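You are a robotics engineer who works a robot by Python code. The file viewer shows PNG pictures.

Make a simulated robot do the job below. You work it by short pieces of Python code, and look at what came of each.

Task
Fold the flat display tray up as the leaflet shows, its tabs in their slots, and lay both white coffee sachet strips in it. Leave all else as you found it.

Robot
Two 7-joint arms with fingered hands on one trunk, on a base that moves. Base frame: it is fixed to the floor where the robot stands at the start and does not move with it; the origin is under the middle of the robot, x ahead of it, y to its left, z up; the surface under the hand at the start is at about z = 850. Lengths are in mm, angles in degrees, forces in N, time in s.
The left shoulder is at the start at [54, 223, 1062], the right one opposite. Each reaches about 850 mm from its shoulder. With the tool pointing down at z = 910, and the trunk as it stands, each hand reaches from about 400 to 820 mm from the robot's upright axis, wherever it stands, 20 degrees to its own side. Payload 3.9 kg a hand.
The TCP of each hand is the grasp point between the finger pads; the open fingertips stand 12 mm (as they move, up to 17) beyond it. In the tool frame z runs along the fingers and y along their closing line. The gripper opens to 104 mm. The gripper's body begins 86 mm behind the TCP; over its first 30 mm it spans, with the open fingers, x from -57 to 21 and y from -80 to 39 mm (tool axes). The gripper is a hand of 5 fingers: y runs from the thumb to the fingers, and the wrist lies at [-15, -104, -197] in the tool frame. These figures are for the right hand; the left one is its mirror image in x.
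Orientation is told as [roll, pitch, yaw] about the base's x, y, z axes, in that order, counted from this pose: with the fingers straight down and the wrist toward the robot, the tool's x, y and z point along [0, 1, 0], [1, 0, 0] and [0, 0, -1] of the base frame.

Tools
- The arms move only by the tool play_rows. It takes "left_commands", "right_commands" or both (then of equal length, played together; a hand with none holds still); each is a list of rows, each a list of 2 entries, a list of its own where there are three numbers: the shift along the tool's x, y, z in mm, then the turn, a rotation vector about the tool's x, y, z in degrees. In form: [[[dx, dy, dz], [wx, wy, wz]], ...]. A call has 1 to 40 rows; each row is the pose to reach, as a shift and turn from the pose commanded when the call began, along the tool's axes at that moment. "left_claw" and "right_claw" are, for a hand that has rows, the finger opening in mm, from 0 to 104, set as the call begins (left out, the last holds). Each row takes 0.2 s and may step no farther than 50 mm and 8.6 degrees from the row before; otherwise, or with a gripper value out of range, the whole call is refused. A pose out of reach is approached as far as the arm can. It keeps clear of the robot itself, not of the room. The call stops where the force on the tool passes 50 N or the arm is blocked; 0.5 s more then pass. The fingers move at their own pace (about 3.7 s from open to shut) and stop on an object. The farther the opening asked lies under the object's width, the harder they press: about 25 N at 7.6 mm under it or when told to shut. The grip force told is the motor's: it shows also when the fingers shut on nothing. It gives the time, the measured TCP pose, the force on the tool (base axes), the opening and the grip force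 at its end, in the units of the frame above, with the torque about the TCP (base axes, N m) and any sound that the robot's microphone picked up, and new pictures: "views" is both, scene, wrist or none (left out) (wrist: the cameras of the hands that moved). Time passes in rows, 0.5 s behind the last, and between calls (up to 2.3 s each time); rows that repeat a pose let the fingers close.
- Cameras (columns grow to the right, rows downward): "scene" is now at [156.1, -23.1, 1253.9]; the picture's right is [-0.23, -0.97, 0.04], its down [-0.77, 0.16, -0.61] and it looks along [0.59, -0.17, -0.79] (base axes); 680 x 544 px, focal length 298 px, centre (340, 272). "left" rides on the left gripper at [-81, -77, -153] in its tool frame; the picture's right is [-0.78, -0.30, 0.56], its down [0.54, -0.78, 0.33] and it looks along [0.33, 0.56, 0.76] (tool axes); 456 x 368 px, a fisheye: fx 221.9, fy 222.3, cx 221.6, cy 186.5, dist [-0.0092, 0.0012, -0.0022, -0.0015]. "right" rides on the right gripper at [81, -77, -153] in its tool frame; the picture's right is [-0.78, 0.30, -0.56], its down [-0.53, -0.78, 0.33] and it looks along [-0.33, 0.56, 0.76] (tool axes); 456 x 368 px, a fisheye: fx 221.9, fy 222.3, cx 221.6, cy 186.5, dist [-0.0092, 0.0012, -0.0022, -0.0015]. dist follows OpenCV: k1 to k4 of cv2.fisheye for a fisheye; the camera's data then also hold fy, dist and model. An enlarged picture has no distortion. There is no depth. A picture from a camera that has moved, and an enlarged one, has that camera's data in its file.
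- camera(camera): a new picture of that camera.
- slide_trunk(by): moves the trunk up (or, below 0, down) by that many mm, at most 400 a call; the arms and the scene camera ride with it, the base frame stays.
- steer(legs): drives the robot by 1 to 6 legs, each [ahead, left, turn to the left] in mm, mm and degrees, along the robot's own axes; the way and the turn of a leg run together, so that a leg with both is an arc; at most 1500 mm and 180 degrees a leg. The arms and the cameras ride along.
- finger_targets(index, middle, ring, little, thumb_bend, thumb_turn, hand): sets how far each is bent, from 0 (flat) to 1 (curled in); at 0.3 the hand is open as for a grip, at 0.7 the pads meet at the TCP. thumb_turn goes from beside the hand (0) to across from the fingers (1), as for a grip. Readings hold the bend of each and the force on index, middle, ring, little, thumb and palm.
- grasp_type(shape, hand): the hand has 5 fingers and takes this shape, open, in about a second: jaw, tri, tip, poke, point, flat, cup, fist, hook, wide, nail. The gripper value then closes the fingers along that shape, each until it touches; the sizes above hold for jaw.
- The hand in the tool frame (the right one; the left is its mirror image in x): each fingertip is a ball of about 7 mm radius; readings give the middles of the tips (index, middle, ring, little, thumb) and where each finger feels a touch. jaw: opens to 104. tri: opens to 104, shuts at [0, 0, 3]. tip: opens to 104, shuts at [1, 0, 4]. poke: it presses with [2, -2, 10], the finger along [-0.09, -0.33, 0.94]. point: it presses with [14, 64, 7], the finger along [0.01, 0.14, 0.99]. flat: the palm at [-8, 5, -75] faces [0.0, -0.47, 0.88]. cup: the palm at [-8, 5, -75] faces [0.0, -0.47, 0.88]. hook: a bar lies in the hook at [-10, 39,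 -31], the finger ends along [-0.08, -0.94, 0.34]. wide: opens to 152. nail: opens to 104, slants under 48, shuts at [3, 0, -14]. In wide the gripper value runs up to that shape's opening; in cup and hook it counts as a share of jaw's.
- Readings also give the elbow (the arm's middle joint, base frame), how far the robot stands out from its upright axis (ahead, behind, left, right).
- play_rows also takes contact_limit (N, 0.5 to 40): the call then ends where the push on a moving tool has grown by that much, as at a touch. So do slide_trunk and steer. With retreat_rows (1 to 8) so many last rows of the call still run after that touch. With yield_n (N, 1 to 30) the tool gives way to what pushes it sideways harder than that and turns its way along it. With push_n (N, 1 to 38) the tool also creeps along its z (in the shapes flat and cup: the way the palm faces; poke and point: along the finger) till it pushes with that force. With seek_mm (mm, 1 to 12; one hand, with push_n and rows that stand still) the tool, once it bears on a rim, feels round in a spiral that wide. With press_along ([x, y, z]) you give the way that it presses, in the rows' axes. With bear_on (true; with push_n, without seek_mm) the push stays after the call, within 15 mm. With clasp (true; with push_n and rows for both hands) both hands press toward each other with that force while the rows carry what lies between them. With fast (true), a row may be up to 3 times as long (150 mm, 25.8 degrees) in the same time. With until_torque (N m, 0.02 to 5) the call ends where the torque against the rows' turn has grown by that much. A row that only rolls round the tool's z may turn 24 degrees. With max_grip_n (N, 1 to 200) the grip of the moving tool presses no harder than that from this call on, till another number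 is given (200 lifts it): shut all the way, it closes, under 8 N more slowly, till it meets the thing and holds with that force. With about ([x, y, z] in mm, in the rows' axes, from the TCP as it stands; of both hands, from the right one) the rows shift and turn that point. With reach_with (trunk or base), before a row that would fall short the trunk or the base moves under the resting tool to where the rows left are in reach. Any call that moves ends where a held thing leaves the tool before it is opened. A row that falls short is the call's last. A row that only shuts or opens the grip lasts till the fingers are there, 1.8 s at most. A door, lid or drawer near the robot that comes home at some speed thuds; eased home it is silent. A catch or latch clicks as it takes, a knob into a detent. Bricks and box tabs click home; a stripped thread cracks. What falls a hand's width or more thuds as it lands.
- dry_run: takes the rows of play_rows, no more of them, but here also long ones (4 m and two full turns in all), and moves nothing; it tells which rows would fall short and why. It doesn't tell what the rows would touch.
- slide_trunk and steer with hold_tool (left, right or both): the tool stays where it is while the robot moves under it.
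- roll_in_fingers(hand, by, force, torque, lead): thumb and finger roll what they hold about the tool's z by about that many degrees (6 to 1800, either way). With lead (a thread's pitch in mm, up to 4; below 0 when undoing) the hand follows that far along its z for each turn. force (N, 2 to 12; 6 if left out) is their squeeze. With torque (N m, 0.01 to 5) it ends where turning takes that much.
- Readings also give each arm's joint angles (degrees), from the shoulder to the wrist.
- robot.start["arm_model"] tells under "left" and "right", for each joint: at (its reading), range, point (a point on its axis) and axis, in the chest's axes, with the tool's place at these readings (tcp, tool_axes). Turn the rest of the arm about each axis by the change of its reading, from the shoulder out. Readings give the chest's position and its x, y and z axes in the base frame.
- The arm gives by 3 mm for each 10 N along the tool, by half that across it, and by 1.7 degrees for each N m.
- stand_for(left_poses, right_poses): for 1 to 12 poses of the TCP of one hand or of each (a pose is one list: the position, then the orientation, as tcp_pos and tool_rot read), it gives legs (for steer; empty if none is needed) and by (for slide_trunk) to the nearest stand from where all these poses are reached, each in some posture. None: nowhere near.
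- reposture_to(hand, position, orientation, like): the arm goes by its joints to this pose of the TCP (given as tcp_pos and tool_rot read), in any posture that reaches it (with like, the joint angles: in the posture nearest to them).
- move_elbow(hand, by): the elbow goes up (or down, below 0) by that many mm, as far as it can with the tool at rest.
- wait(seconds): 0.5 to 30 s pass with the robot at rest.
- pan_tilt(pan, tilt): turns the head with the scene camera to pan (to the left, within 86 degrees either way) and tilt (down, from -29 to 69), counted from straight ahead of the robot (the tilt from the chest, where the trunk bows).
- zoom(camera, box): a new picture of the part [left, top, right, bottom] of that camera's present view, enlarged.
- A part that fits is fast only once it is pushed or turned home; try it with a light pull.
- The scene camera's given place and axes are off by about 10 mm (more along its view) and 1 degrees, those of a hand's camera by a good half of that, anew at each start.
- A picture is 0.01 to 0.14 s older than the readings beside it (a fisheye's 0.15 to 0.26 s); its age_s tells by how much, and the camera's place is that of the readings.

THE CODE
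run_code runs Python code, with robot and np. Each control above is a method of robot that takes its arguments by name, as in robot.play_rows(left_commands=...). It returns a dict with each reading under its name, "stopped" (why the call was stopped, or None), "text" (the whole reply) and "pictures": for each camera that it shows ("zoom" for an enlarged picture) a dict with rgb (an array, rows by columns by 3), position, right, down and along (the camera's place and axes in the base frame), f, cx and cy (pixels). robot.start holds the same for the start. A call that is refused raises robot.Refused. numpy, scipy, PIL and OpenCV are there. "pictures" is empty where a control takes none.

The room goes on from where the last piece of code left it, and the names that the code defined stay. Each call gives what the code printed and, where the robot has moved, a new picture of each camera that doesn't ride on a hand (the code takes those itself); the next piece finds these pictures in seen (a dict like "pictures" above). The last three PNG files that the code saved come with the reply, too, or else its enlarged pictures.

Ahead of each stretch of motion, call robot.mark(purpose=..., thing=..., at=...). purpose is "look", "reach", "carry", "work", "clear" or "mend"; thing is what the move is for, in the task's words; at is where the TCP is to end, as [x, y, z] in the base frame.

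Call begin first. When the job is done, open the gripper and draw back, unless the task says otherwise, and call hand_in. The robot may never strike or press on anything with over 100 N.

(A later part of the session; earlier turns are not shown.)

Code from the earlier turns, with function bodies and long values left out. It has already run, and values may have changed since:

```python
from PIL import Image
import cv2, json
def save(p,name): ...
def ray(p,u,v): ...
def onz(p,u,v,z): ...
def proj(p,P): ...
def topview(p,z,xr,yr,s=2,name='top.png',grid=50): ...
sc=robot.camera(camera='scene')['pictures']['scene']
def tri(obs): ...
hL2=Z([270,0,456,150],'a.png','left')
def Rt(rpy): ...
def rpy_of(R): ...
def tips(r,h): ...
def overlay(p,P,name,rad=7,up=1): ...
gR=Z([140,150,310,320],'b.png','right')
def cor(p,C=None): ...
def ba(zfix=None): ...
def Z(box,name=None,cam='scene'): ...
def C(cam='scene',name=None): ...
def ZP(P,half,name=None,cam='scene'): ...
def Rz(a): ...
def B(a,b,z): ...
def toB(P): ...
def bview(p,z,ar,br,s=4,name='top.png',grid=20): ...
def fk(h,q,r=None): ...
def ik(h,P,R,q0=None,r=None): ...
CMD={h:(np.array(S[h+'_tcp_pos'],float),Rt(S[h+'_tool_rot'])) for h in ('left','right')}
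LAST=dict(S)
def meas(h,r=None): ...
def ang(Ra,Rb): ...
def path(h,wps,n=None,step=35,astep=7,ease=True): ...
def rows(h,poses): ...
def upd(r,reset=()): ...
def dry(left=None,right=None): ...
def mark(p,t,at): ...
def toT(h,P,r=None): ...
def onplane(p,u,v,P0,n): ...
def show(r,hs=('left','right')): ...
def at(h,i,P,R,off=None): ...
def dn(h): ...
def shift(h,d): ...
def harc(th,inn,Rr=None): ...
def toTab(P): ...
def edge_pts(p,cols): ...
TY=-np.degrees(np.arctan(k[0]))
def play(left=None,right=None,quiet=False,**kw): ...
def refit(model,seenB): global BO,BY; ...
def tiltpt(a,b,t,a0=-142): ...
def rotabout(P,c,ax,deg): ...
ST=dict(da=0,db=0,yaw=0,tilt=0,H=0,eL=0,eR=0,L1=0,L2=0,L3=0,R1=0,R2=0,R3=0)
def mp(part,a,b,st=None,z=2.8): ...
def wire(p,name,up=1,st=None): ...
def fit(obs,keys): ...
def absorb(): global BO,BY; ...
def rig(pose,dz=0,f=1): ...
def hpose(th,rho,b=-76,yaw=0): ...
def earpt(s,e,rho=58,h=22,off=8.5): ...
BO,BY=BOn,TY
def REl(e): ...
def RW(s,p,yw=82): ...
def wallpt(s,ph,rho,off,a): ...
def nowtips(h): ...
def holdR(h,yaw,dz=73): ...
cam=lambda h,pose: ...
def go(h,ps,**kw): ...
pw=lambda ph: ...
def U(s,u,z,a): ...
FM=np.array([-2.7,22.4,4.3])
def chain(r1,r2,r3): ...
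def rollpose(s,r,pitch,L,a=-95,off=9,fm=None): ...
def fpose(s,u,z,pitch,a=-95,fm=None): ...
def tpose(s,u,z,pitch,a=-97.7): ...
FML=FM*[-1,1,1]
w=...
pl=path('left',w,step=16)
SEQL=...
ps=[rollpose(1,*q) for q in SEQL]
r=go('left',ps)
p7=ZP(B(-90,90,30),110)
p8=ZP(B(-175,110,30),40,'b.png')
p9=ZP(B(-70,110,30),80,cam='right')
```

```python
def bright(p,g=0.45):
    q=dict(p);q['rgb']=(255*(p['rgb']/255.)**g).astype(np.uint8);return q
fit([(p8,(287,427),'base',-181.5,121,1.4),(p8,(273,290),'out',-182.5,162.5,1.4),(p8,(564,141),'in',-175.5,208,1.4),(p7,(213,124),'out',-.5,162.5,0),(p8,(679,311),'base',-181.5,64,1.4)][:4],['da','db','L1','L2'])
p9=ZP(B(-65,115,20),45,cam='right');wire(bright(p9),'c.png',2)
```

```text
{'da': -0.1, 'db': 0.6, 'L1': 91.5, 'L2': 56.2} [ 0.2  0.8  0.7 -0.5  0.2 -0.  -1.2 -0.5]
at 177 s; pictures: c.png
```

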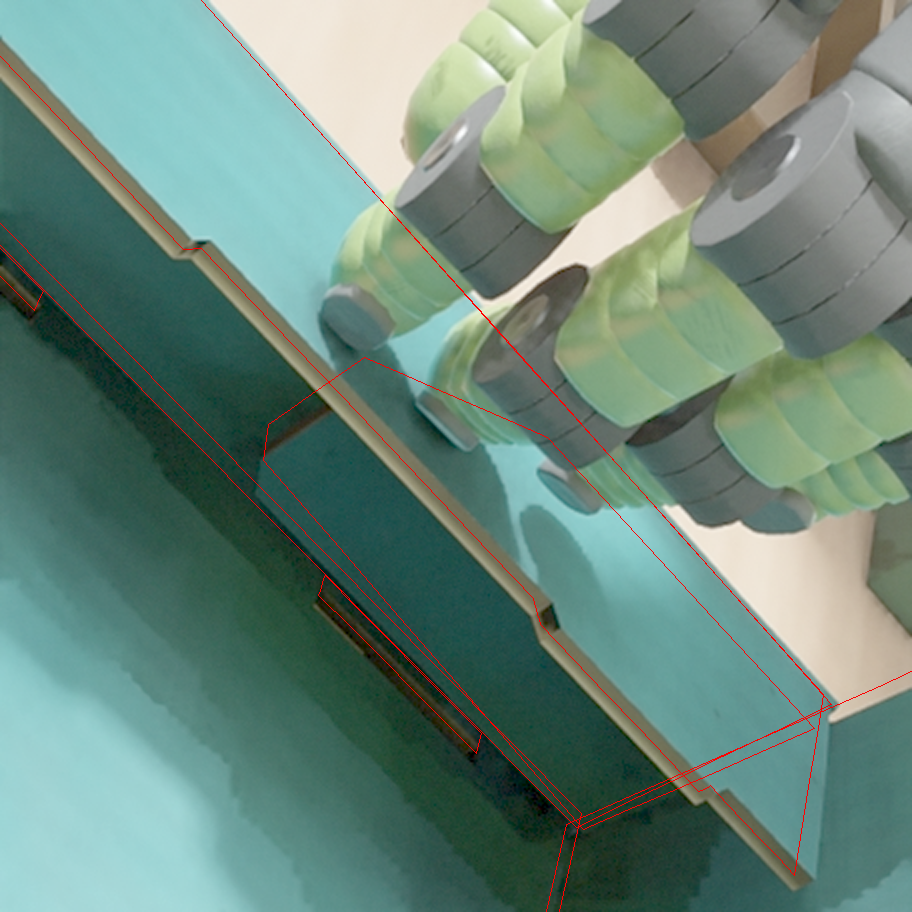

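```python
absorb()
ps=[fpose(1,*q) for q in [(-30.5,48,-7),(-31,42,-6),(-31,36,-3),(-31,31,0),(-30.5,27,3)]]
mark('work','display tray left side wall (tabs into slots)',tpose(1,-8,19.5,17)[0])
r=go('left',ps);print(toB(tips(r,'left')))
if sum(LAST['left_finger forces'][:3])>2:
    ps=[tpose(1,u,z,p) for u,z,p in [(-7,28.5,7),(-7,24.5,11),(-7.5,21.5,15),(-8,19.8,17)]]
    r=go('left',ps,left_claw=25);print(toB(tips(r,'left')))
ST.update(L1=89,L2=110,L3=45,eL=90)
p7=ZP(B(-110,100,20),80);wire(p7,'a.png')
p8=ZP(B(-175,110,25),35,'b.png')
p9=ZP(B(-80,105,20),70,'c.png',cam='right')
```

```text
t 178.9 stopped None {'left_touch': [None, [12.2, 20.1, 10.6], None, None, None], 'right_still pressing with': 12, 'right_touch': [[9.2, 42.3, 11.2], [-7.1, 38.9, 11.9], None, None, None]}
  left B [-96.  109.4  36.9] rot [0.3, 3.0, -82.9] err [ 2.  -3.1  4.4] F [0.6, -1.7, 6.0] gap 30.1 ff [0.1, 5.7, 0.1, 0.0, 0.1, 0.0] idx [-102.1   88.4   30.7] th [-96.  132.1  34.4]
  right B [-98.4 -94.7  18. ] rot [-0.4, 5.9, 96.8] err [-1.1  0.6  1.7] F [0.6, 0.9, 11.3] gap 63.8 ff [9.8, 1.7, 0.0, 0.0, 0.0, 0.0] idx [-104.6  -55.9   10.3] th [ -98.6 -134.7   19. ]
[[-102.1   88.4   30.7]
 [ -84.3   88.9   32.6]
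 [ -67.1   86.5   35.6]
 [ -53.4   85.2   48.5]
 [ -96.   132.1   34.4]]
t 180.2 stopped None {'left_touch': [[-5.9, 14.6, 6.6], [15.4, 16.8, 9.2], [30.3, 14.2, 6.1], None, [0.5, -13.1, 0.0]], 'right_still pressing with': 12, 'right_touch': [[9.4, 42.3, 12.2], [-7.8, 38.5, 12.0], None, None, None]}
  left B [-96.7 112.   22.2] rot [0.3, 17.2, -83.2] err [ 1.1 -0.9  2.4] F [0.1, 1.0, 5.4] gap 27.1 ff [2.9, 2.7, 0.6, 0.0, 5.3, 0.1] idx [-102.9   95.4   13.7] th [-96.4 129.9  24.7]
  right B [-98.8 -93.2  18.7] rot [-0.5, 5.8, 96.9] err [-1.7  2.   2.4] F [-0.9, 1.4, 10.5] gap 62.8 ff [3.2, 8.0, 0.1, 0.0, 0.0, 0.1] idx [-105.1  -54.5   11.1] th [ -99.  -133.2   19.6]
[[-102.9   95.4   13.7]
 [ -85.3   93.7   13. ]
 [ -68.9   96.2   18.4]
 [ -53.3   91.7   28.6]
 [ -96.4  129.9   24.7]]
at 180 s; pictures: scene, a.png, b.png, c.png
```

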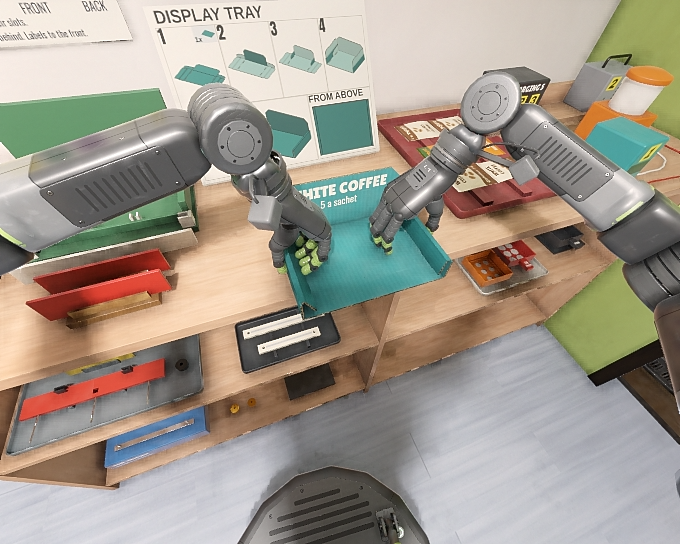

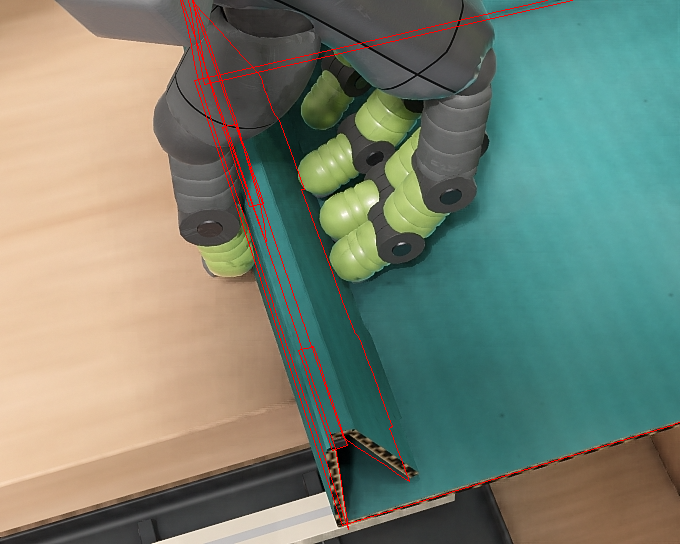

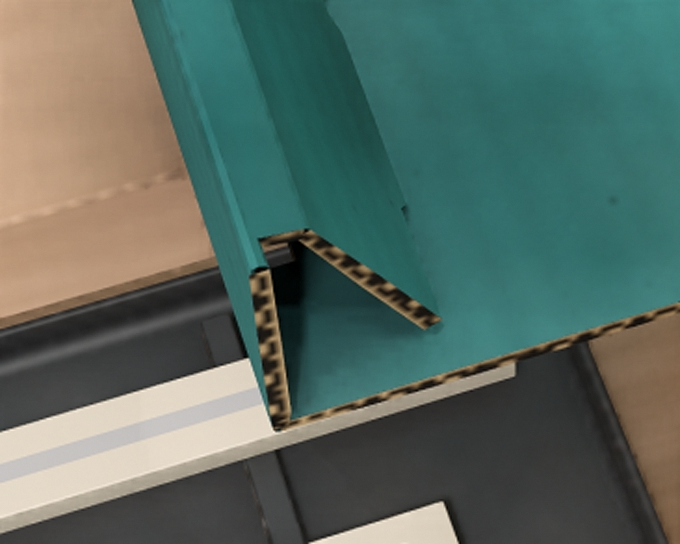

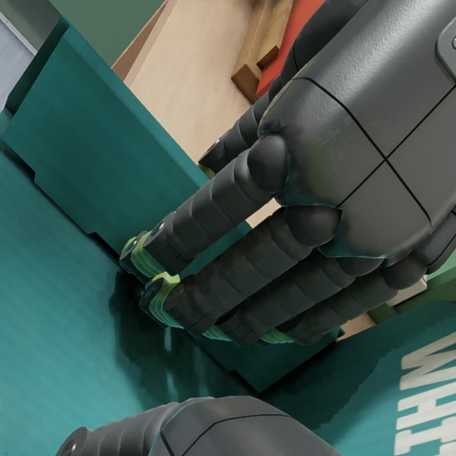

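```python
ps=[tpose(1,u,z,p) for u,z,p in [(-8,18.8,17)]*4+[(-7.5,19,17),(-6.5,19.5,17),(-5,20,17),(-3.5,20.3,16.5),(-2,20.5,16),(-1.3,20.5,15),(-1.3,20.5,15),(-1.3,20.5,15)]]
r=go('left',ps,left_claw=0);print(toB(tips(r,'left')),r['left_grasp_force'])
p7=ZP(B(-110,100,20),80,'a.png')
p8=ZP(B(-165,110,20),35,'b.png')
p9=ZP(B(-90,110,15),70,'c.png',cam='right')
```

```text
t 183.0 stopped None {'left_mean force': [-0.09, 2.02, 4.18], 'left_touch': [[-6.7, 8.7, 4.2], [11.6, 8.7, 3.8], [27.2, 7.3, 0.3], None, [0.2, -3.0, -1.6]], 'right_mean force': [-0.59, 0.46, 11.82], 'right_still pressing with': 12, 'right_touch': [[9.8, 40.9, 10.3], [-8.2, 38.3, 12.2], None, None, None]}
  left B [-96.1 119.4  21.8] rot [0.4, 14.9, -83.0] err [ 1.7 -0.1  1.3] F [0.0, 2.4, 3.9] gap 15.0 ff [8.5, 5.1, 1.9, 0.0, 17.8, 0.1] idx [-102.   108.8   16.2] th [-96.7 127.3  23.9]
  right B [-98.5 -93.2  18.5] rot [-0.2, 5.9, 96.9] err [-1.4  2.   2.2] F [-1.0, 1.7, 11.9] gap 62.6 ff [8.3, 3.8, 0.0, 0.0, 0.1, 0.1] idx [-104.   -55.6   11.3] th [ -98.7 -133.2   19.5]
[[-102.   108.8   16.2]
 [ -85.1  108.4   16.9]
 [ -69.1  107.5   19.9]
 [ -54.   103.4   29.6]
 [ -96.7  127.3   23.9]] 25.0
at 183 s; pictures: scene, a.png, b.png, c.png
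```

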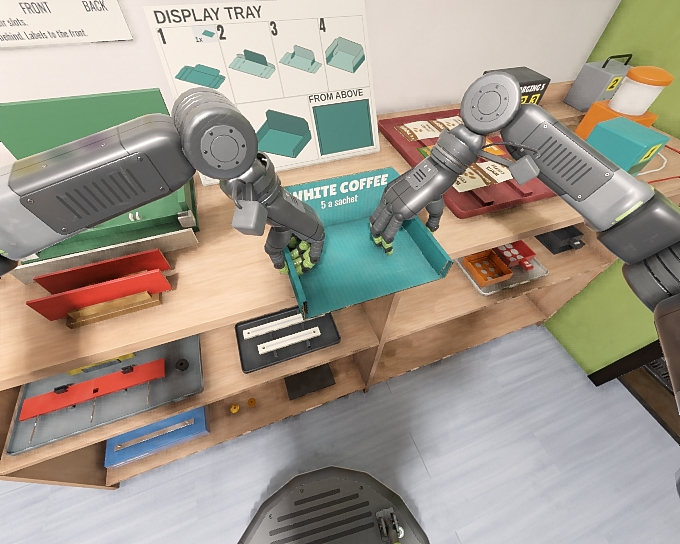

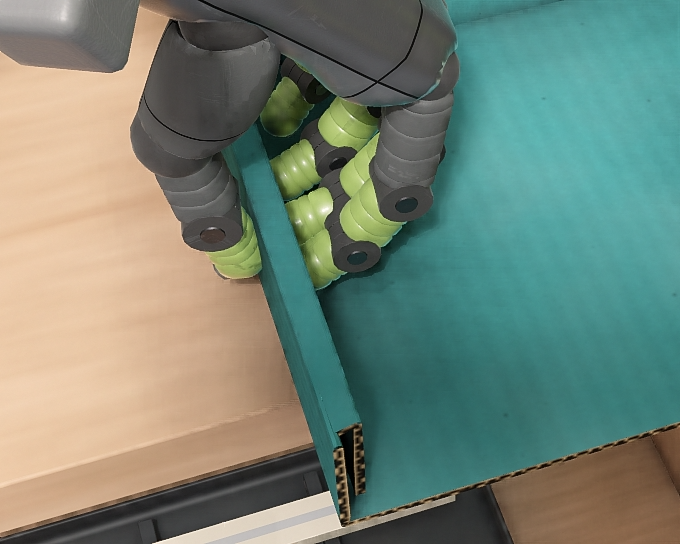

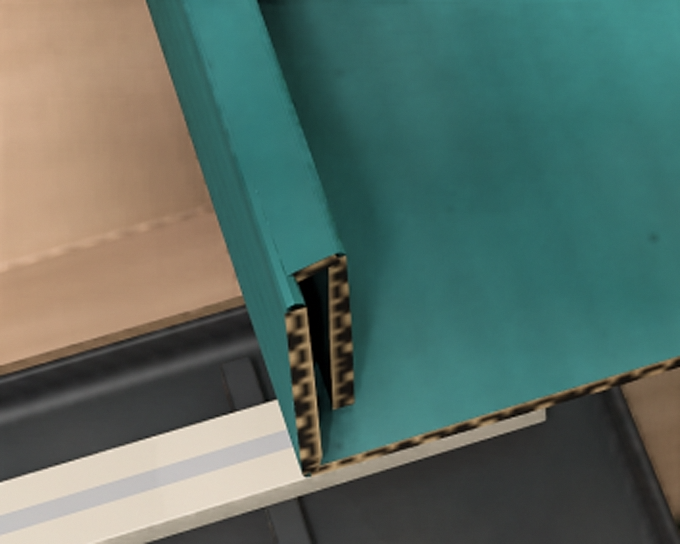

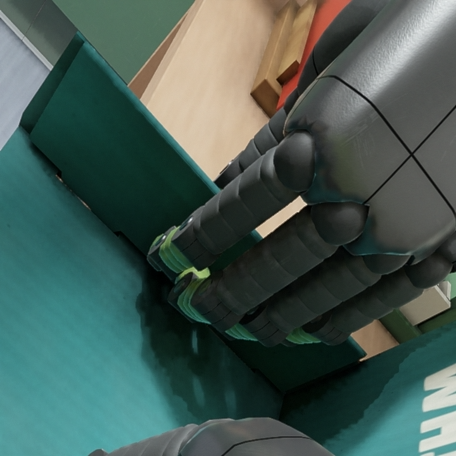

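```python
ps=[tpose(1,u,z,p) for u,z,p in [(-1.8,20,15),(-2.3,19,16),(-2.8,18.3,17),(-2.8,18,17),(-2.8,18,17)]]
r=go('left',ps,left_claw=0,max_grip_n=8);print(toB(tips(r,'left')),r['left_grasp_force'])
p8=ZP(B(-165,110,20),35,'b.png')
p9=ZP(B(-90,110,15),70,cam='right');save(bright(p9,0.6),'c.png')
zS=Z([370,100,580,230],'a.png')
```

```text
t 184.3 stopped None {'left_touch': [[-6.0, 6.5, 4.1], [12.1, 6.7, 4.5], None, None, [0.1, -4.9, 0.4]], 'right_still pressing with': 12, 'right_touch': [[10.2, 42.9, 12.5], [-7.1, 39.0, 11.5], None, None, None], 'heard': 'click, click'}
  left B [-97.7 118.1  20. ] rot [0.3, 17.0, -83.1] err [-0.  -0.1  2. ] F [0.5, 2.3, 5.3] gap 13.5 ff [2.4, 1.0, 0.1, 0.1, 5.3, 0.0] idx [-104.   107.5   13.5] th [-98.2 129.6  21.2]
  right B [-97.8 -94.8  19.8] rot [-0.4, 5.8, 96.9] err [-0.5  0.5  3.5] F [0.2, -1.1, 12.8] gap 63.6 ff [9.3, 3.4, 0.0, 0.0, 0.0, 0.1] idx [-104.3  -56.5   11.5] th [ -98.  -134.8   20.7]
[[-104.   107.5   13.5]
 [ -86.4  107.5   13.4]
 [ -70.8  106.3   17.6]
 [ -56.   104.1   28.4]
 [ -98.2  129.6   21.2]] 8.2
at 184 s; pictures: scene, b.png, c.png, a.png
```

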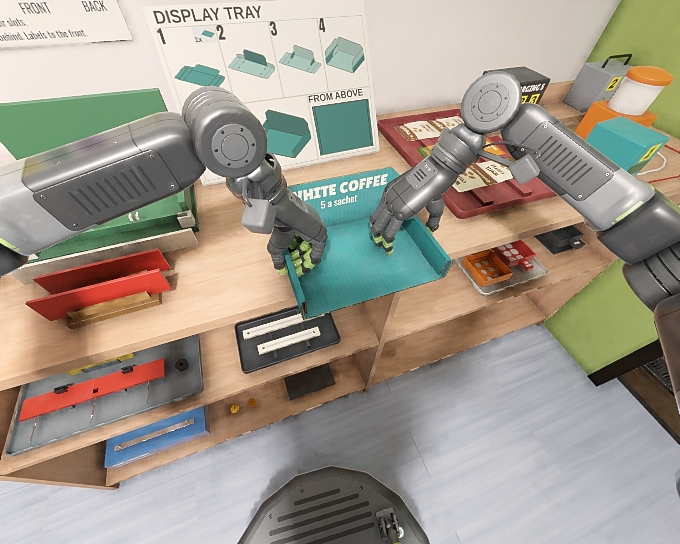

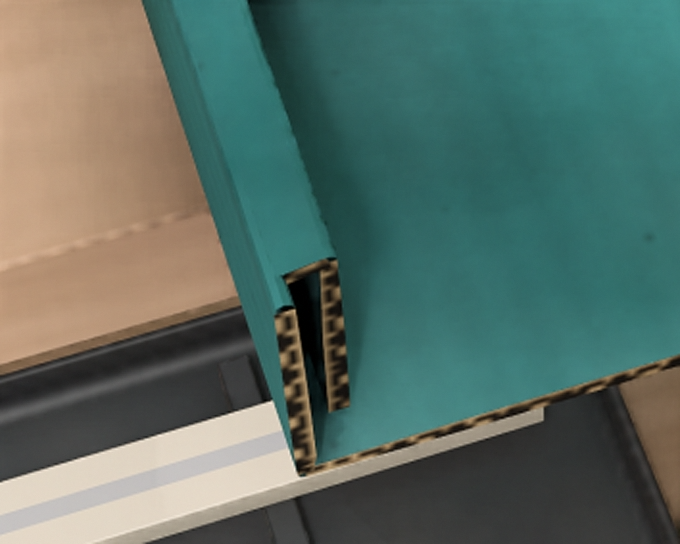

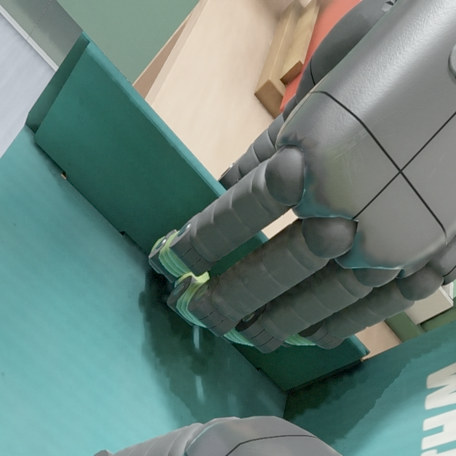

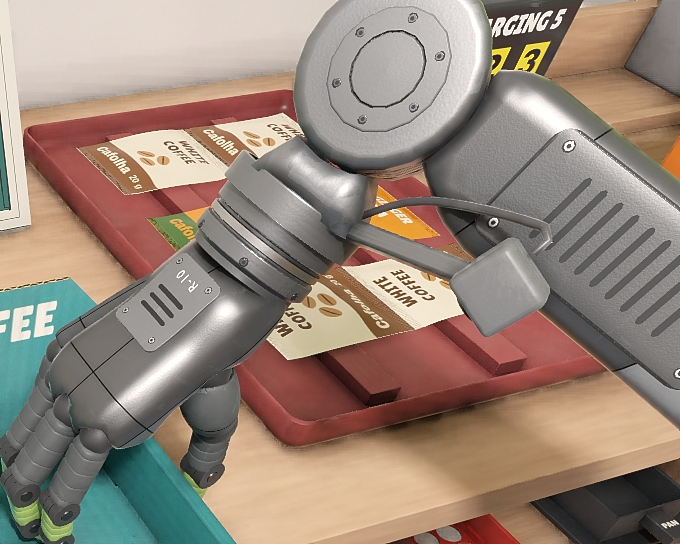

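```python
c2=cor(hL2);cgr=cor(gR)
for n,o in [('far FL',[(zS,(127,195)),(c2,(226,161))]),('far RL',[(zS,(79,147)),(c2,(171,170))]),('ginger RL',[(zS,(147,219)),(c2,(255,159))])]:
    P,er=tri(o);print(n,P,toTab(P),np.round(er,1))
print('near RL',[toTab(onz(c2,362,148,z)) for z in (865,872)],[toTab(onz(cgr,256.5,1,z)) for z in (865,872)])
for uv in [(289,361),(469,310),(392,258),(290,112),(369,398),(398,391),(371,408),(496,366),(525,358)]: print(uv,toTab(onz(zS,*uv,868)))
a=Z([440,150,540,215],'a.png');b=Z([385,110,475,155],'b.png')
p8=C('left','c.png')
```

```text
far FL [ 822.6 -373.7  867.4] [ 771.9 -469.6  867.4] [0.2 0.2]
far RL [ 909.7 -366.8  863.4] [ 859.3 -473.1  863.4] [1.1 1.1]
ginger RL [ 780.8 -372.1  870.4] [ 730.6 -463.   870.4] [0.4 0.4]
near RL [array([ 634.5, -469.3,  865. ]), array([ 628.8, -458.3,  872. ])] [array([ 635.7, -468.3,  865. ]), array([ 628.6, -464.2,  872. ])]
(289, 361) [ 552.2 -466.5  868. ]
(469, 310) [ 561.8 -620.2  868. ]
(392, 258) [ 632.9 -611.5  868. ]
(290, 112) [ 857.1 -678.9  868. ]
(369, 398) [ 504.4 -492.4  868. ]
(398, 391) [ 504.4 -514.5  868. ]
(371, 408) [ 496.  -487.4  868. ]
(496, 366) [ 505.2 -593.   868. ]
(525, 358) [ 506.  -617.7  868. ]
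at 184 s; pictures: a.png, b.png, c.png
```

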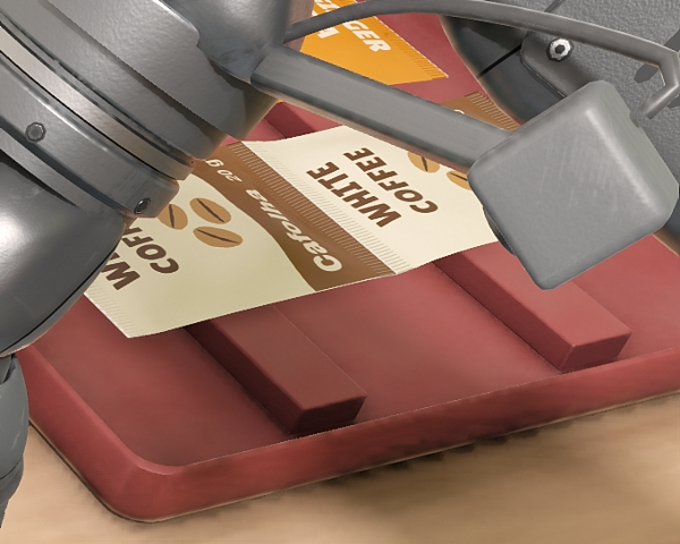

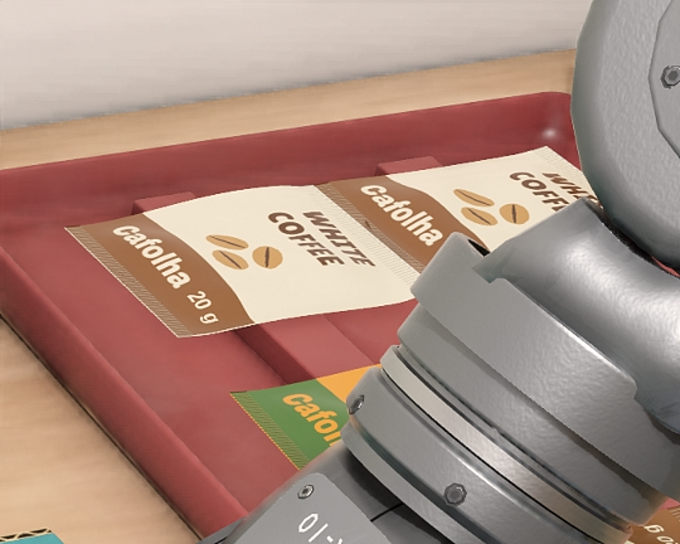

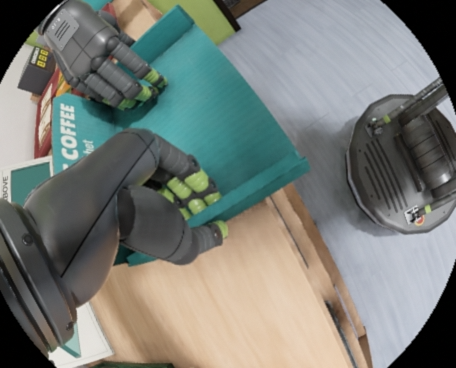

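```python
def T(u,v,z): return Rz(TY)@np.array([u,v,z],float)
poses=[list(T(810,-535,868))+[0,0,TY],list(T(810,-535,990))+[0,0,TY],list(T(591,-532,868))+[0,0,TY],list(T(600,-170,865))+[0,0,TY],list(T(510,-170,865))+[0,0,TY],list(T(510,-200,980))+[0,0,TY]]
r=robot.stand_for(right_poses=[[float(v) for v in p] for p in poses]);print(r['text'])
s0=C('scene');print('base front',onz(s0,325,467,150),onz(s0,325,467,250),'shelf foot',toTab(onz(s0,366,391,0)),toTab(onz(s0,545,322,0)),toTab(onz(s0,597,385,0)))
```

```text
legs: [[150.0, -225.0, 0.0], [0.0, 0.0, 15.0]]
by: 0.0
base front [268.8 -36.  150. ] [259.2 -34.9 250. ] shelf foot [ 464.1 -310.1    0. ] [  464.6 -1253.2     0. ] [  153.8 -1235.1     0. ]
at 184 s; pictures: scene
```

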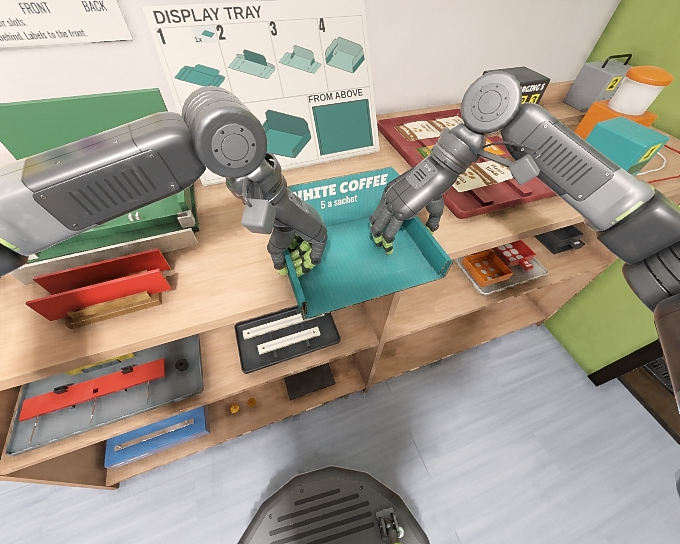

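```python
def stand(u,v,hd):
    o=T(u,v,0);Q=Rz(hd)
    return {'chest position':o+Q@(np.array(LAST['chest position'])-[-2,1.5,0]),'chest axes':(Q@np.array(LAST['chest axes']).T).T}
for u,v,hd in [(90,-280,7),(100,-280,7),(90,-280,15),(100,-280,15),(110,-270,15)]:
    st=stand(u,v,hd);out=[]
    for p in poses:
        q,er=ik('right',np.array(p[:3]),Rt(p[3:]),q0=[85,25,-60,60,50,-70,30],r=st);out.append((round(er,1),round(q[3]),round(q[5]),round(q[1])))
    print(u,v,hd,out)
```

```text
90 -280 7 [(np.float64(0.0), 62, -70, 31), (np.float64(0.0), 56, -81, 28), (np.float64(0.0), 121, -82, 61), (np.float64(0.0), 90, -103, -2), (np.float64(0.0), 106, -115, -3), (np.float64(0.0), 108, -115, 2)]
100 -280 7 [(np.float64(0.0), 65, -71, 33), (np.float64(0.0), 60, -82, 30), (np.float64(0.0), 124, -83, 62), (np.float64(0.0), 92, -105, -2), (np.float64(0.0), 108, -115, -3), (np.float64(0.0), 109, -115, 2)]
90 -280 15 [(np.float64(0.0), 72, -72, 45), (np.float64(0.0), 67, -84, 42), (np.float64(0.0), 128, -77, 76), (np.float64(0.0), 98, -108, 7), (np.float64(0.0), 112, -115, 6), (np.float64(0.0), 114, -115, 11)]
100 -280 15 [(np.float64(0.0), 76, -73, 47), (np.float64(0.0), 71, -85, 43), (np.float64(0.0), 130, -77, 77), (np.float64(0.0), 100, -110, 7), (np.float64(0.0), 114, -115, 6), (np.float64(0.0), 115, -115, 11)]
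110 -270 15 [(np.float64(0.0), 78, -73, 49), (np.float64(0.0), 73, -86, 46), (np.float64(0.0), 131, -75, 81), (np.float64(0.0), 103, -111, 8), (np.float64(0.0), 117, -115, 7), (np.float64(0.0), 118, -115, 12)]
at 184 s; pictures: none, as the robot has not moved
```

```python
st=stand(60,-235,7);print([(round(ik('right',np.array(p[:3]),Rt(p[3:]),q0=[85,25,-60,60,50,-70,30],r=st)[1],1),np.round(ik('right',np.array(p[:3]),Rt(p[3:]),q0=[85,25,-60,60,50,-70,30],r=st)[0][[3,5]])) for p in poses])
CMD['right']=(meas('right')[0]+[0,0,-3.5],CMD['right'][1])
wr=[shift('right',(0,-3,25)),shift('right',(-3,-8,65)),(T(480,-320,985),Rt([0,0,55])),(T(490,-310,1000),Rt([0,0,5]))]
pr=path('right',wr,step=22,astep=7.5);n=len(pr);print(n)
l0=shift('left',(0,0,3));l1=(l0[0]+Rz(BY)@[76,0,0],l0[1])
sv=CMD['left'];CMD['left']=l0;mv=path('left',[l1],n=7);CMD['left']=sv
pl=[l0]*4+mv;pl+=[pl[-1]]*(n-len(pl))
dry(left=pl,right=pr)
mark('carry','display tray',l1[0])
r=play(left=pl,right=pr)
p7=ZP(B(-20,0,30),190,'a.png')
```

```text
[(np.float64(0.0), array([ 45., -65.])), (np.float64(0.0), array([ 37., -75.])), (np.float64(0.0), array([113., -76.])), (np.float64(0.0), array([  92., -100.])), (np.float64(0.0), array([ 109., -113.])), (np.float64(0.0), array([ 110., -115.]))]
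17
every row is in reach
left fingertips at the last pose, as now bent (base frame): [[542.0, -29.0, 865.0], [559.0, -28.0, 865.0], [575.0, -28.0, 869.0], [590.0, -28.0, 880.0], [545.0, -8.0, 873.0]]
right fingertips at the last pose, as now bent (base frame): [[560.0, -240.0, 993.0], [562.0, -257.0, 993.0], [563.0, -273.0, 997.0], [568.0, -288.0, 1009.0], [482.0, -253.0, 993.0]]
t 188.2 stopped None {'left_touch': [[-6.1, 5.8, 4.1], [10.6, 7.2, 3.4], [26.8, 5.9, 0.7], None, [-0.2, -5.6, 0.2]]}
  left B [-19.8 117.3  21.1] rot [0.0, 17.0, -83.4] err [ 2.  -0.7  0.1] F [-0.7, 0.0, 2.8] gap 12.5 ff [2.7, 1.7, 0.6, 0.0, 5.2, 0.0] idx [-25.8 106.9  14.5] th [-20.2 127.3  21.7]
  right B [ -70.5 -109.7  146.9] rot [0.1, -0.2, 4.8] err [ 0.2 -1.4 -3.1] F [-0.2, -0.5, -0.6] gap 62.8 ff [0.1, 0.1, 0.0, 0.0, 0.0, 0.0] idx [ -31.3 -104.6  142.7] th [-110.3 -108.1  143.7]
at 188 s; pictures: scene, a.png
```

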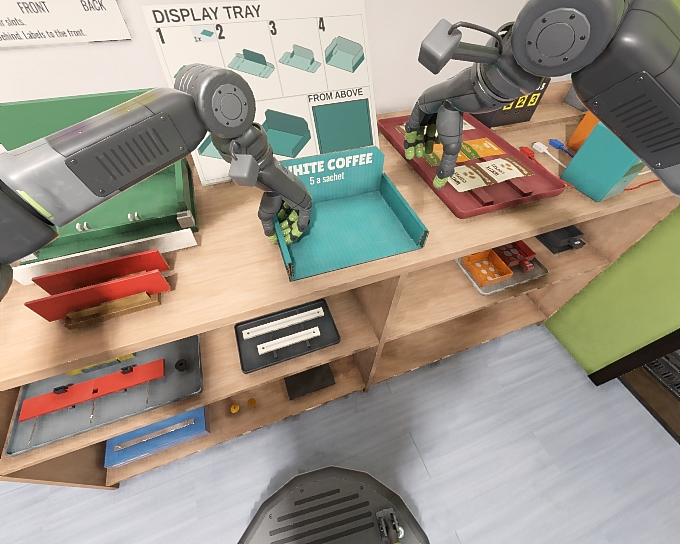

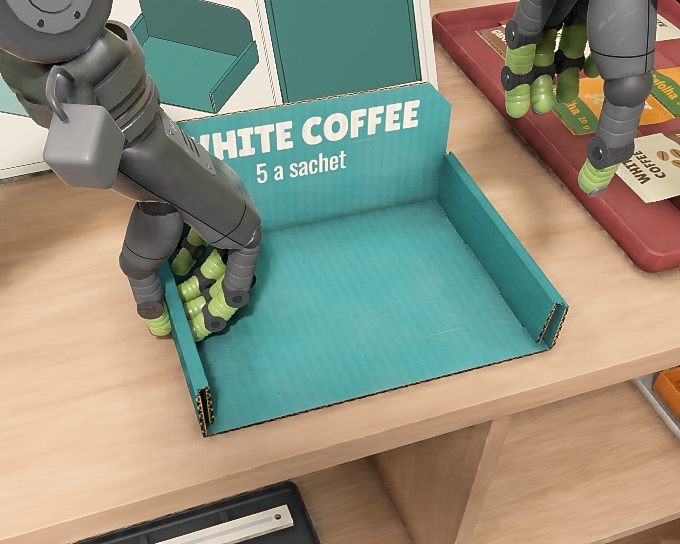

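```python
ST.update(da=77);absorb()
park=(np.array([390,320,1010.]),Rt([0,0,-65]));print(ik('left',*park))
l0=CMD['left']
pl=[(l0[0]+[0,0,z],RW(1,p,90)) for z,p in [(0.5,16),(1.5,14),(3,12),(6,10),(14,8),(28,6),(46,4)]]
sv=CMD['left'];CMD['left']=pl[-1];pl+=path('left',[(B(-110,150,115),RW(1,0,86)),park],step=45);CMD['left']=sv
mark('clear','display tray',park[0])
r=go('left',pl,left_claw=70,max_grip_n=200)
ST.update(L1=90,L2=90,L3=90,R1=90,R2=90,R3=90,eL=90,eR=90)
pT=ZP(B(-80,0,30),150,'a.png');wire(pT,'b.png')
pS0=Z([370,100,580,230],'c.png')
```

```text
(array([104.2,  82.1, -67.9, 110.6, 120.8, -83.6, -30.4]), np.float64(0.0032527552531074564))
Traceback (most recent call last):
  File "code85", line 7, in <module>
    r=go('left',pl,left_claw=70,max_grip_n=200)
  File "code61", line 3, in go
    r=play(**{h:ps},**kw)
  File "code24", line 5, in play
    r=robot.play_rows(**a,**kw);LAST.update(r)
Refused: row 15 steps farther than a row can; nothing moved
at 188 s; pictures: scene
```

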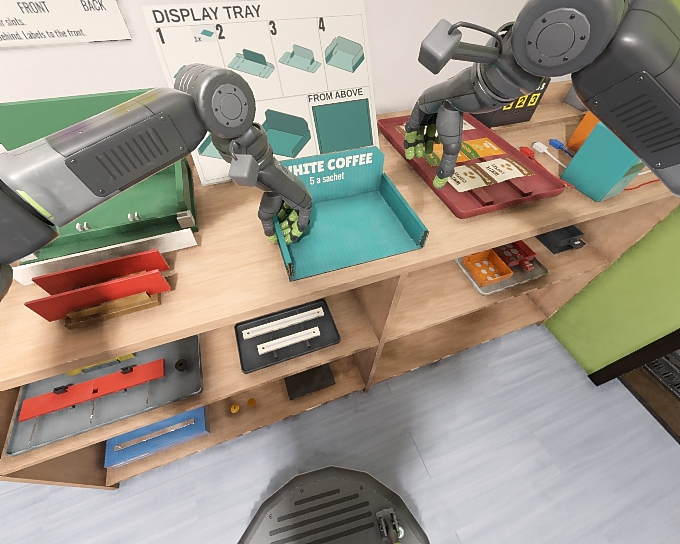

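```python
park=(np.array([400,320,1000.]),Rt([0,-15,-60]))
pl=pl[:7];sv=CMD['left'];CMD['left']=pl[-1];pl+=path('left',[(B(-110,150,115),RW(1,0,86)),park],step=36);CMD['left']=sv
mark('clear','display tray',park[0])
r=go('left',pl,left_claw=70,max_grip_n=200)
ST.update(L1=90,L2=90,L3=90,R1=90,R2=90,R3=90,eL=90,eR=90)
pT=ZP(B(-80,0,30),150,'a.png');wire(pT,'b.png')
pS0=Z([370,100,580,230],'c.png')
```

```text
t 193.1 stopped None {}
  left B [-201.9  469.6  150.5] rot [0.1, -14.9, -59.8] err [ 2.  -1.5  0.5] F [-0.2, -0.2, 0.0] gap 72.1 ff [0.0, 0.1, 0.0, 0.1, 0.0, 0.0] idx [-190.6  428.3  157.4] th [-218.5  507.4  137.2]
  right B [-147.7 -108.1  147.3] rot [-0.2, -0.1, 5.0] err [-0.2  0.2 -2.7] F [-0.5, 1.0, -0.3] gap 62.8 ff [0.0, 0.0, 0.1, 0.0, 0.0, 0.0] idx [-108.5 -102.9  143. ] th [-187.6 -106.6  144.1]
at 193 s; pictures: scene, a.png, b.png, c.png
```

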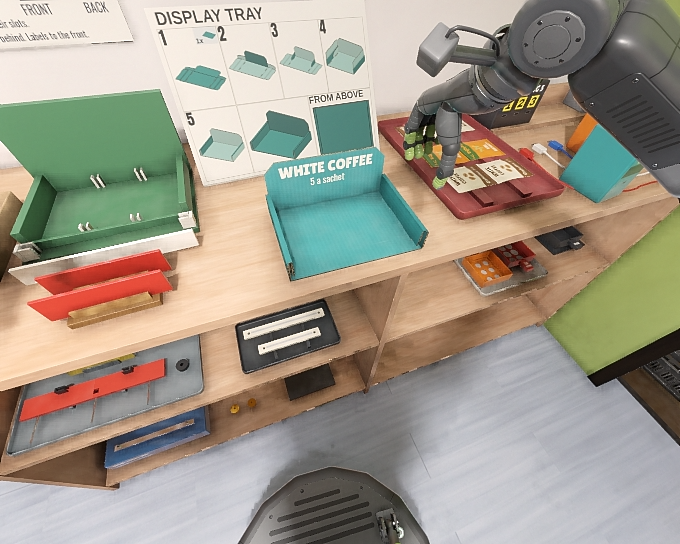

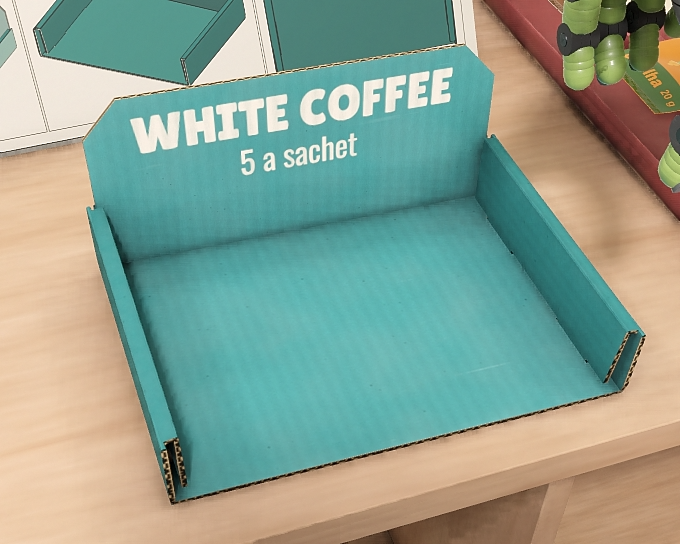

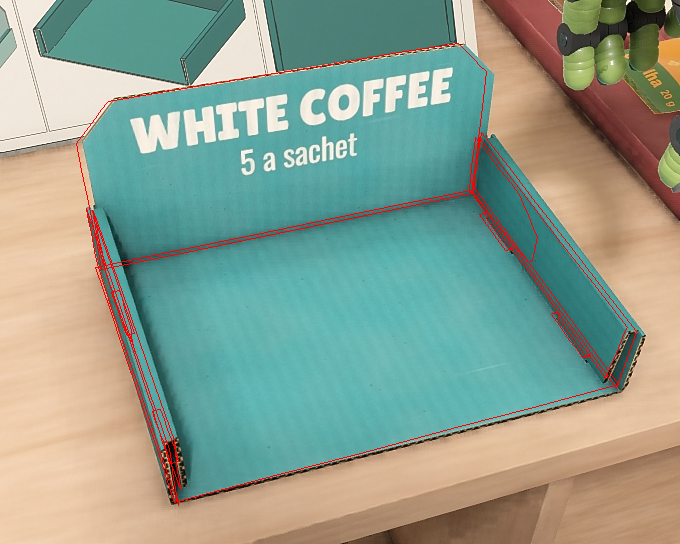

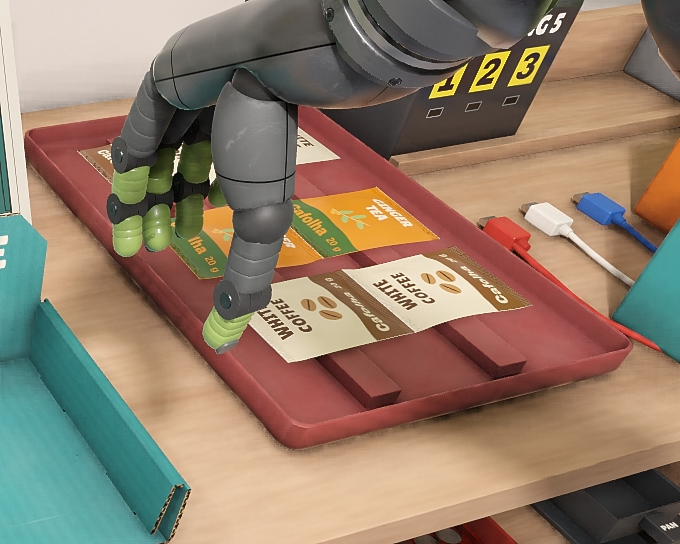

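```python
mark('reach','white coffee sachet strip',T(586,-485,997))
r=upd(robot.steer(legs=[[75,-232,7]]),['left','right']);show(r);print(r['robot x, y, heading'],toTab(meas('right')[0]),r['right_elbow'],r['head pan, tilt'])
pT=ZP(B(-80,0,30),150);wire(pT,'a.png')
pS1=ZP(T(690,-565,868),190,'b.png')
pS2=ZP(T(640,-540,868),190,'c.png',cam='right')
```

```text
t 195.3 stopped None {}
  left B [-175.8  289.3  150.7] rot [0.1, -14.9, -52.8] err [0. 0. 0.] F [0.7, -0.3, 0.3] gap 72.1 ff [0.0, 0.0, 0.0, 0.0, 0.1, 0.1] idx [-159.5  249.7  157.6] th [-196.9  324.8  137.4]
  right B [ -50.3 -277.7  146.6] rot [-0.1, -0.1, 11.9] err [0. 0. 0.] F [0.6, 0.5, -0.5] gap 62.8 ff [0.0, 0.0, 0.1, 0.0, 0.0, 0.0] idx [ -12.1 -267.8  142.4] th [ -90.1 -281.   143.4]
[88.3, -227.0, 7.2] [ 586.7 -479.7  996.6] [398.6, -670.8, 1053.6] [-13.6, 43.6]
at 195 s; pictures: scene, a.png, b.png, c.png
```

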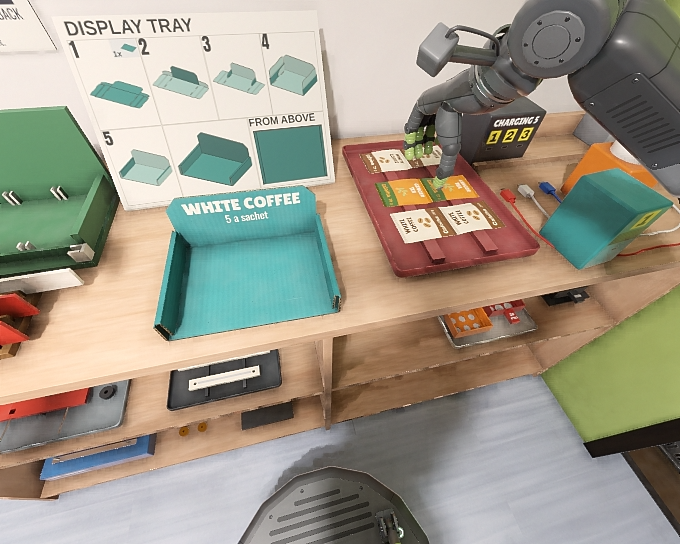

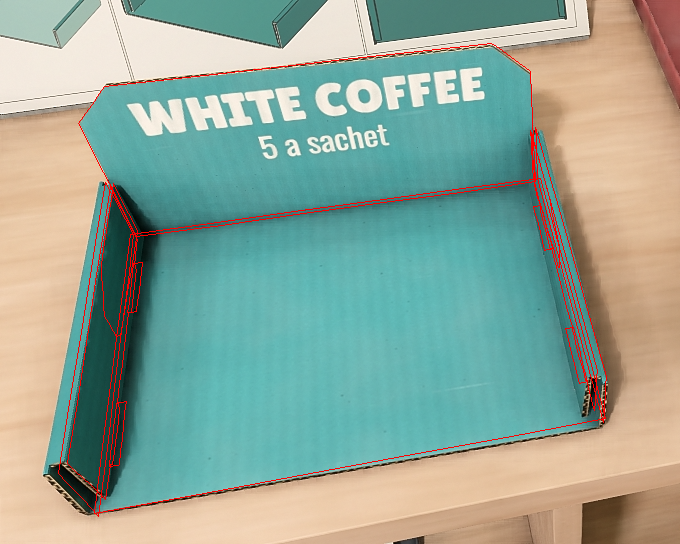

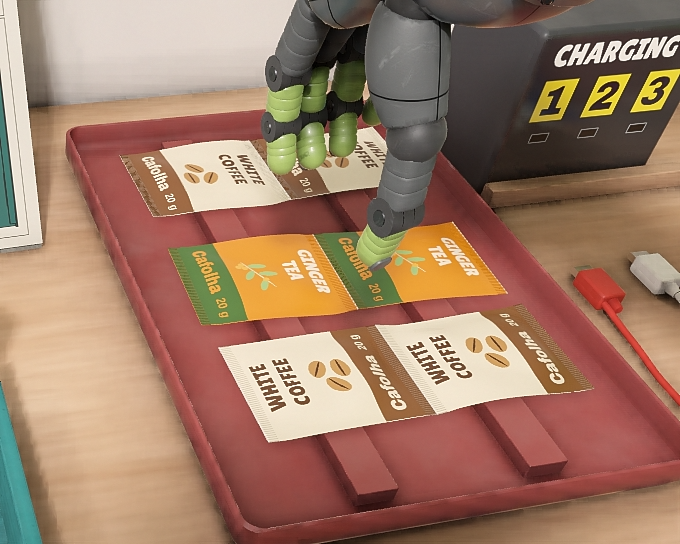

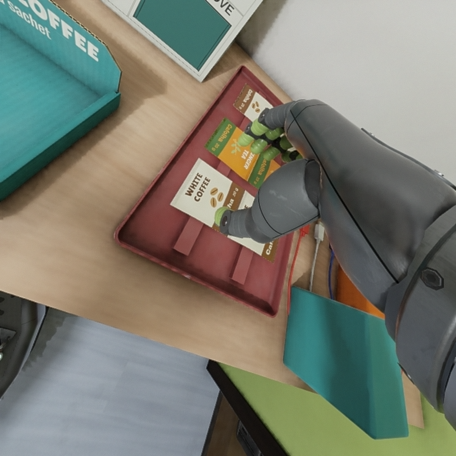

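```python
pa=ZP(B(-180,118,22),32,'a.png');pb=ZP(B(-180,-118,22),32,'b.png')
pN=ZP(T(615,-545,868),85);pNr=ZP(T(615,-520,868),85,cam='right')
Image.fromarray(np.concatenate([pN['rgb'],cv2.copyMakeBorder(pNr['rgb'],0,88,0,0,0)],1)).save('c.png')
```

```text
at 195 s; pictures: a.png, b.png, c.png
```

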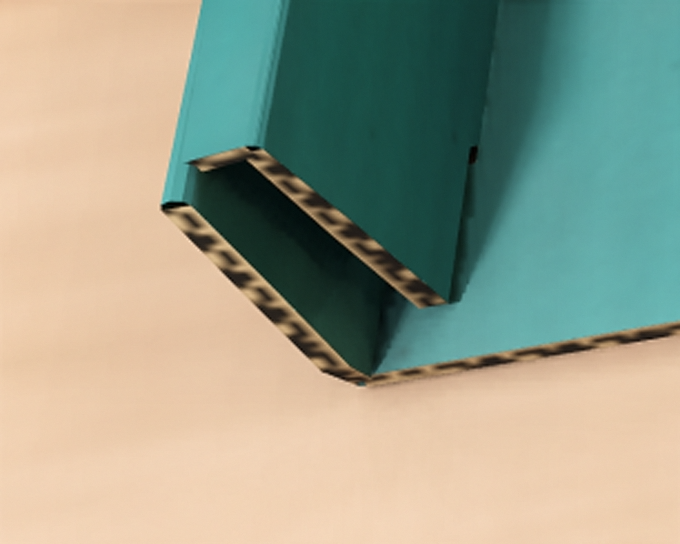

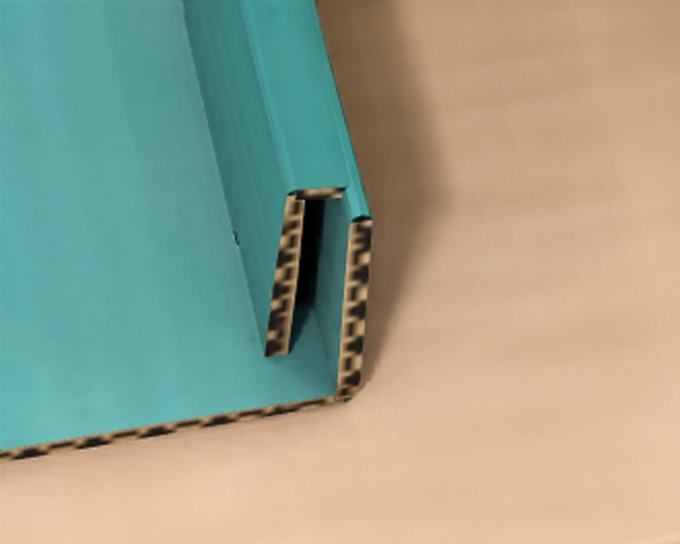

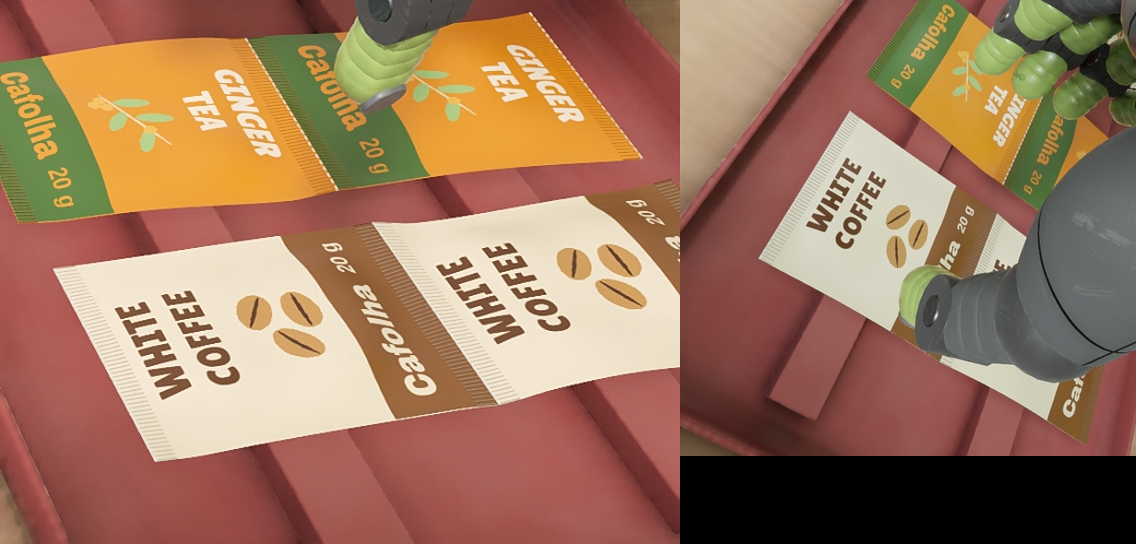

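```python
fit([(pa,(366,379),'base',-181.5,121,1.4),(pa,(175,209),'out',-182.5,162.5,1.4),(pa,(254,152),'in',-178.5,168.5,1.4),(pa,(431,305),'in',-175.5,208,1.4),
(pb,(343,397),'base',-181.5,-121,1.4),(pb,(361,221),'out',-182.5,-162.5,1.4),(pb,(296,196),'in',-178.5,-168.5,1.4),(pb,(276,355),'in',-175.5,-208,1.4),(pT,(107,86),'hdr',98.5,98),(pT,(492,46),'hdr',98.5,-98)],['da','db','yaw','H','L1','L2','L3','R1','R2','R3'])
absorb();print(toB(mp('in',-140,211,z=1.4)),toB(mp('in',-140,-211,z=1.4)),toTab(BO),BY)
for n,a,b in [('FL',(155,461),(79,258)),('RL',(53,269),(170,111)),('Rseam',(371,223),(319,214)),('Fseam',(497,404),(259,360)),('gFL',(18,222),(186,75)),('gFseam',(337,190),(322,183))]:
    P,er=tri([(pN,a),(pNr,b)]);print(n,toTab(P),np.round(er,1),toTab(onz(pN,*a,868)),toTab(onz(pNr,*b,868)))
for n,a,b in [('FR',(595,389),(408,444)),('rail1 L',(358,494),(91,398)),('rail1 R',(398,488),(135,420))]:
    P,er=tri([(pS1,a),(pNr,b)]);print(n,toTab(P),np.round(er,1))
for uv in [(521,305),(529,466),(567,459),(120,154),(153,217),(292,199),(358,506)]: print(uv,toTab(onz(pS1,*uv,868)),toTab(onz(pS1,*uv,864)),toTab(onz(pS1,*uv,853)))
```

```text
{'da': -1.9, 'db': -0.5, 'yaw': -1.0, 'H': 86.3, 'L1': 89.5, 'L2': 87.0, 'L3': 91.9, 'R1': 90.3, 'R2': 85.7, 'R3': 91.9} [-0.1  0.5  0.3 -1.  -0.5 -0.1  0.1  0.5  0.5  0.3 -0.4 -0.5  0.3 -0.2  0.   0.3 -0.8 -0.5  0.8  0.1]
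[-140.   114.2    0.8] [-140.  -113.3    0.8] [ 636.  -202.6  850. ] 5.672006369739566
FL [ 552.6 -462.1  869.5] [0.1 0.1] [ 553.9 -462.9  868. ] [ 552.8 -462.5  868. ]
RL [ 632.3 -461.6  869.2] [0.3 0.3] [ 633.8 -462.   868. ] [ 632.7 -462.   868. ]
Rseam [ 633.2 -563.7  869.7] [0.9 0.9] [ 634.9 -564.   868. ] [ 633.7 -565.7  868. ]
Fseam [ 553.4 -562.9  870.1] [0.1 0.1] [ 555.3 -564.8  868. ] [ 553.8 -564.1  868. ]
gFL [ 654.2 -458.4  869.5] [0.5 0.5] [ 656.2 -458.8  868. ] [ 654.7 -459.   868. ]
gFseam [ 649.6 -559.   869.8] [0. 0.] [ 651.7 -560.5  868. ] [ 650.5 -560.   868. ]
FR [ 554.8 -666.5  869.3] [0.6 0.6]
rail1 L [ 510.6 -497.8  865.3] [0.6 0.6]
rail1 R [ 510.4 -520.3  865. ] [0.1 0.1]
(521, 305) [ 635.1 -665.2  868. ] [ 639.5 -669.6  864. ] [ 651.6 -681.7  853. ]
(529, 466) [ 508.1 -595.6  868. ] [ 511.2 -599.2  864. ] [ 519.5 -609.3  853. ]
(567, 459) [ 508.6 -619.1  868. ] [ 511.6 -623.   864. ] [ 519.9 -633.7  853. ]
(120, 154) [ 854.2 -463.   868. ] [ 860.9 -465.2  864. ] [ 879.5 -471.3  853. ]
(153, 217) [ 771.9 -463.3  868. ] [ 777.7 -465.5  864. ] [ 793.9 -471.7  853. ]
(292, 199) [ 775.  -566.5  868. ] [ 780.9 -569.9  864. ] [ 797.1 -579.1  853. ]
(358, 506) [ 500.9 -491.8  868. ] [ 503.9 -494.4  864. ] [ 512.  -501.4  853. ]
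at 195 s; pictures: none, as the robot has not moved
```

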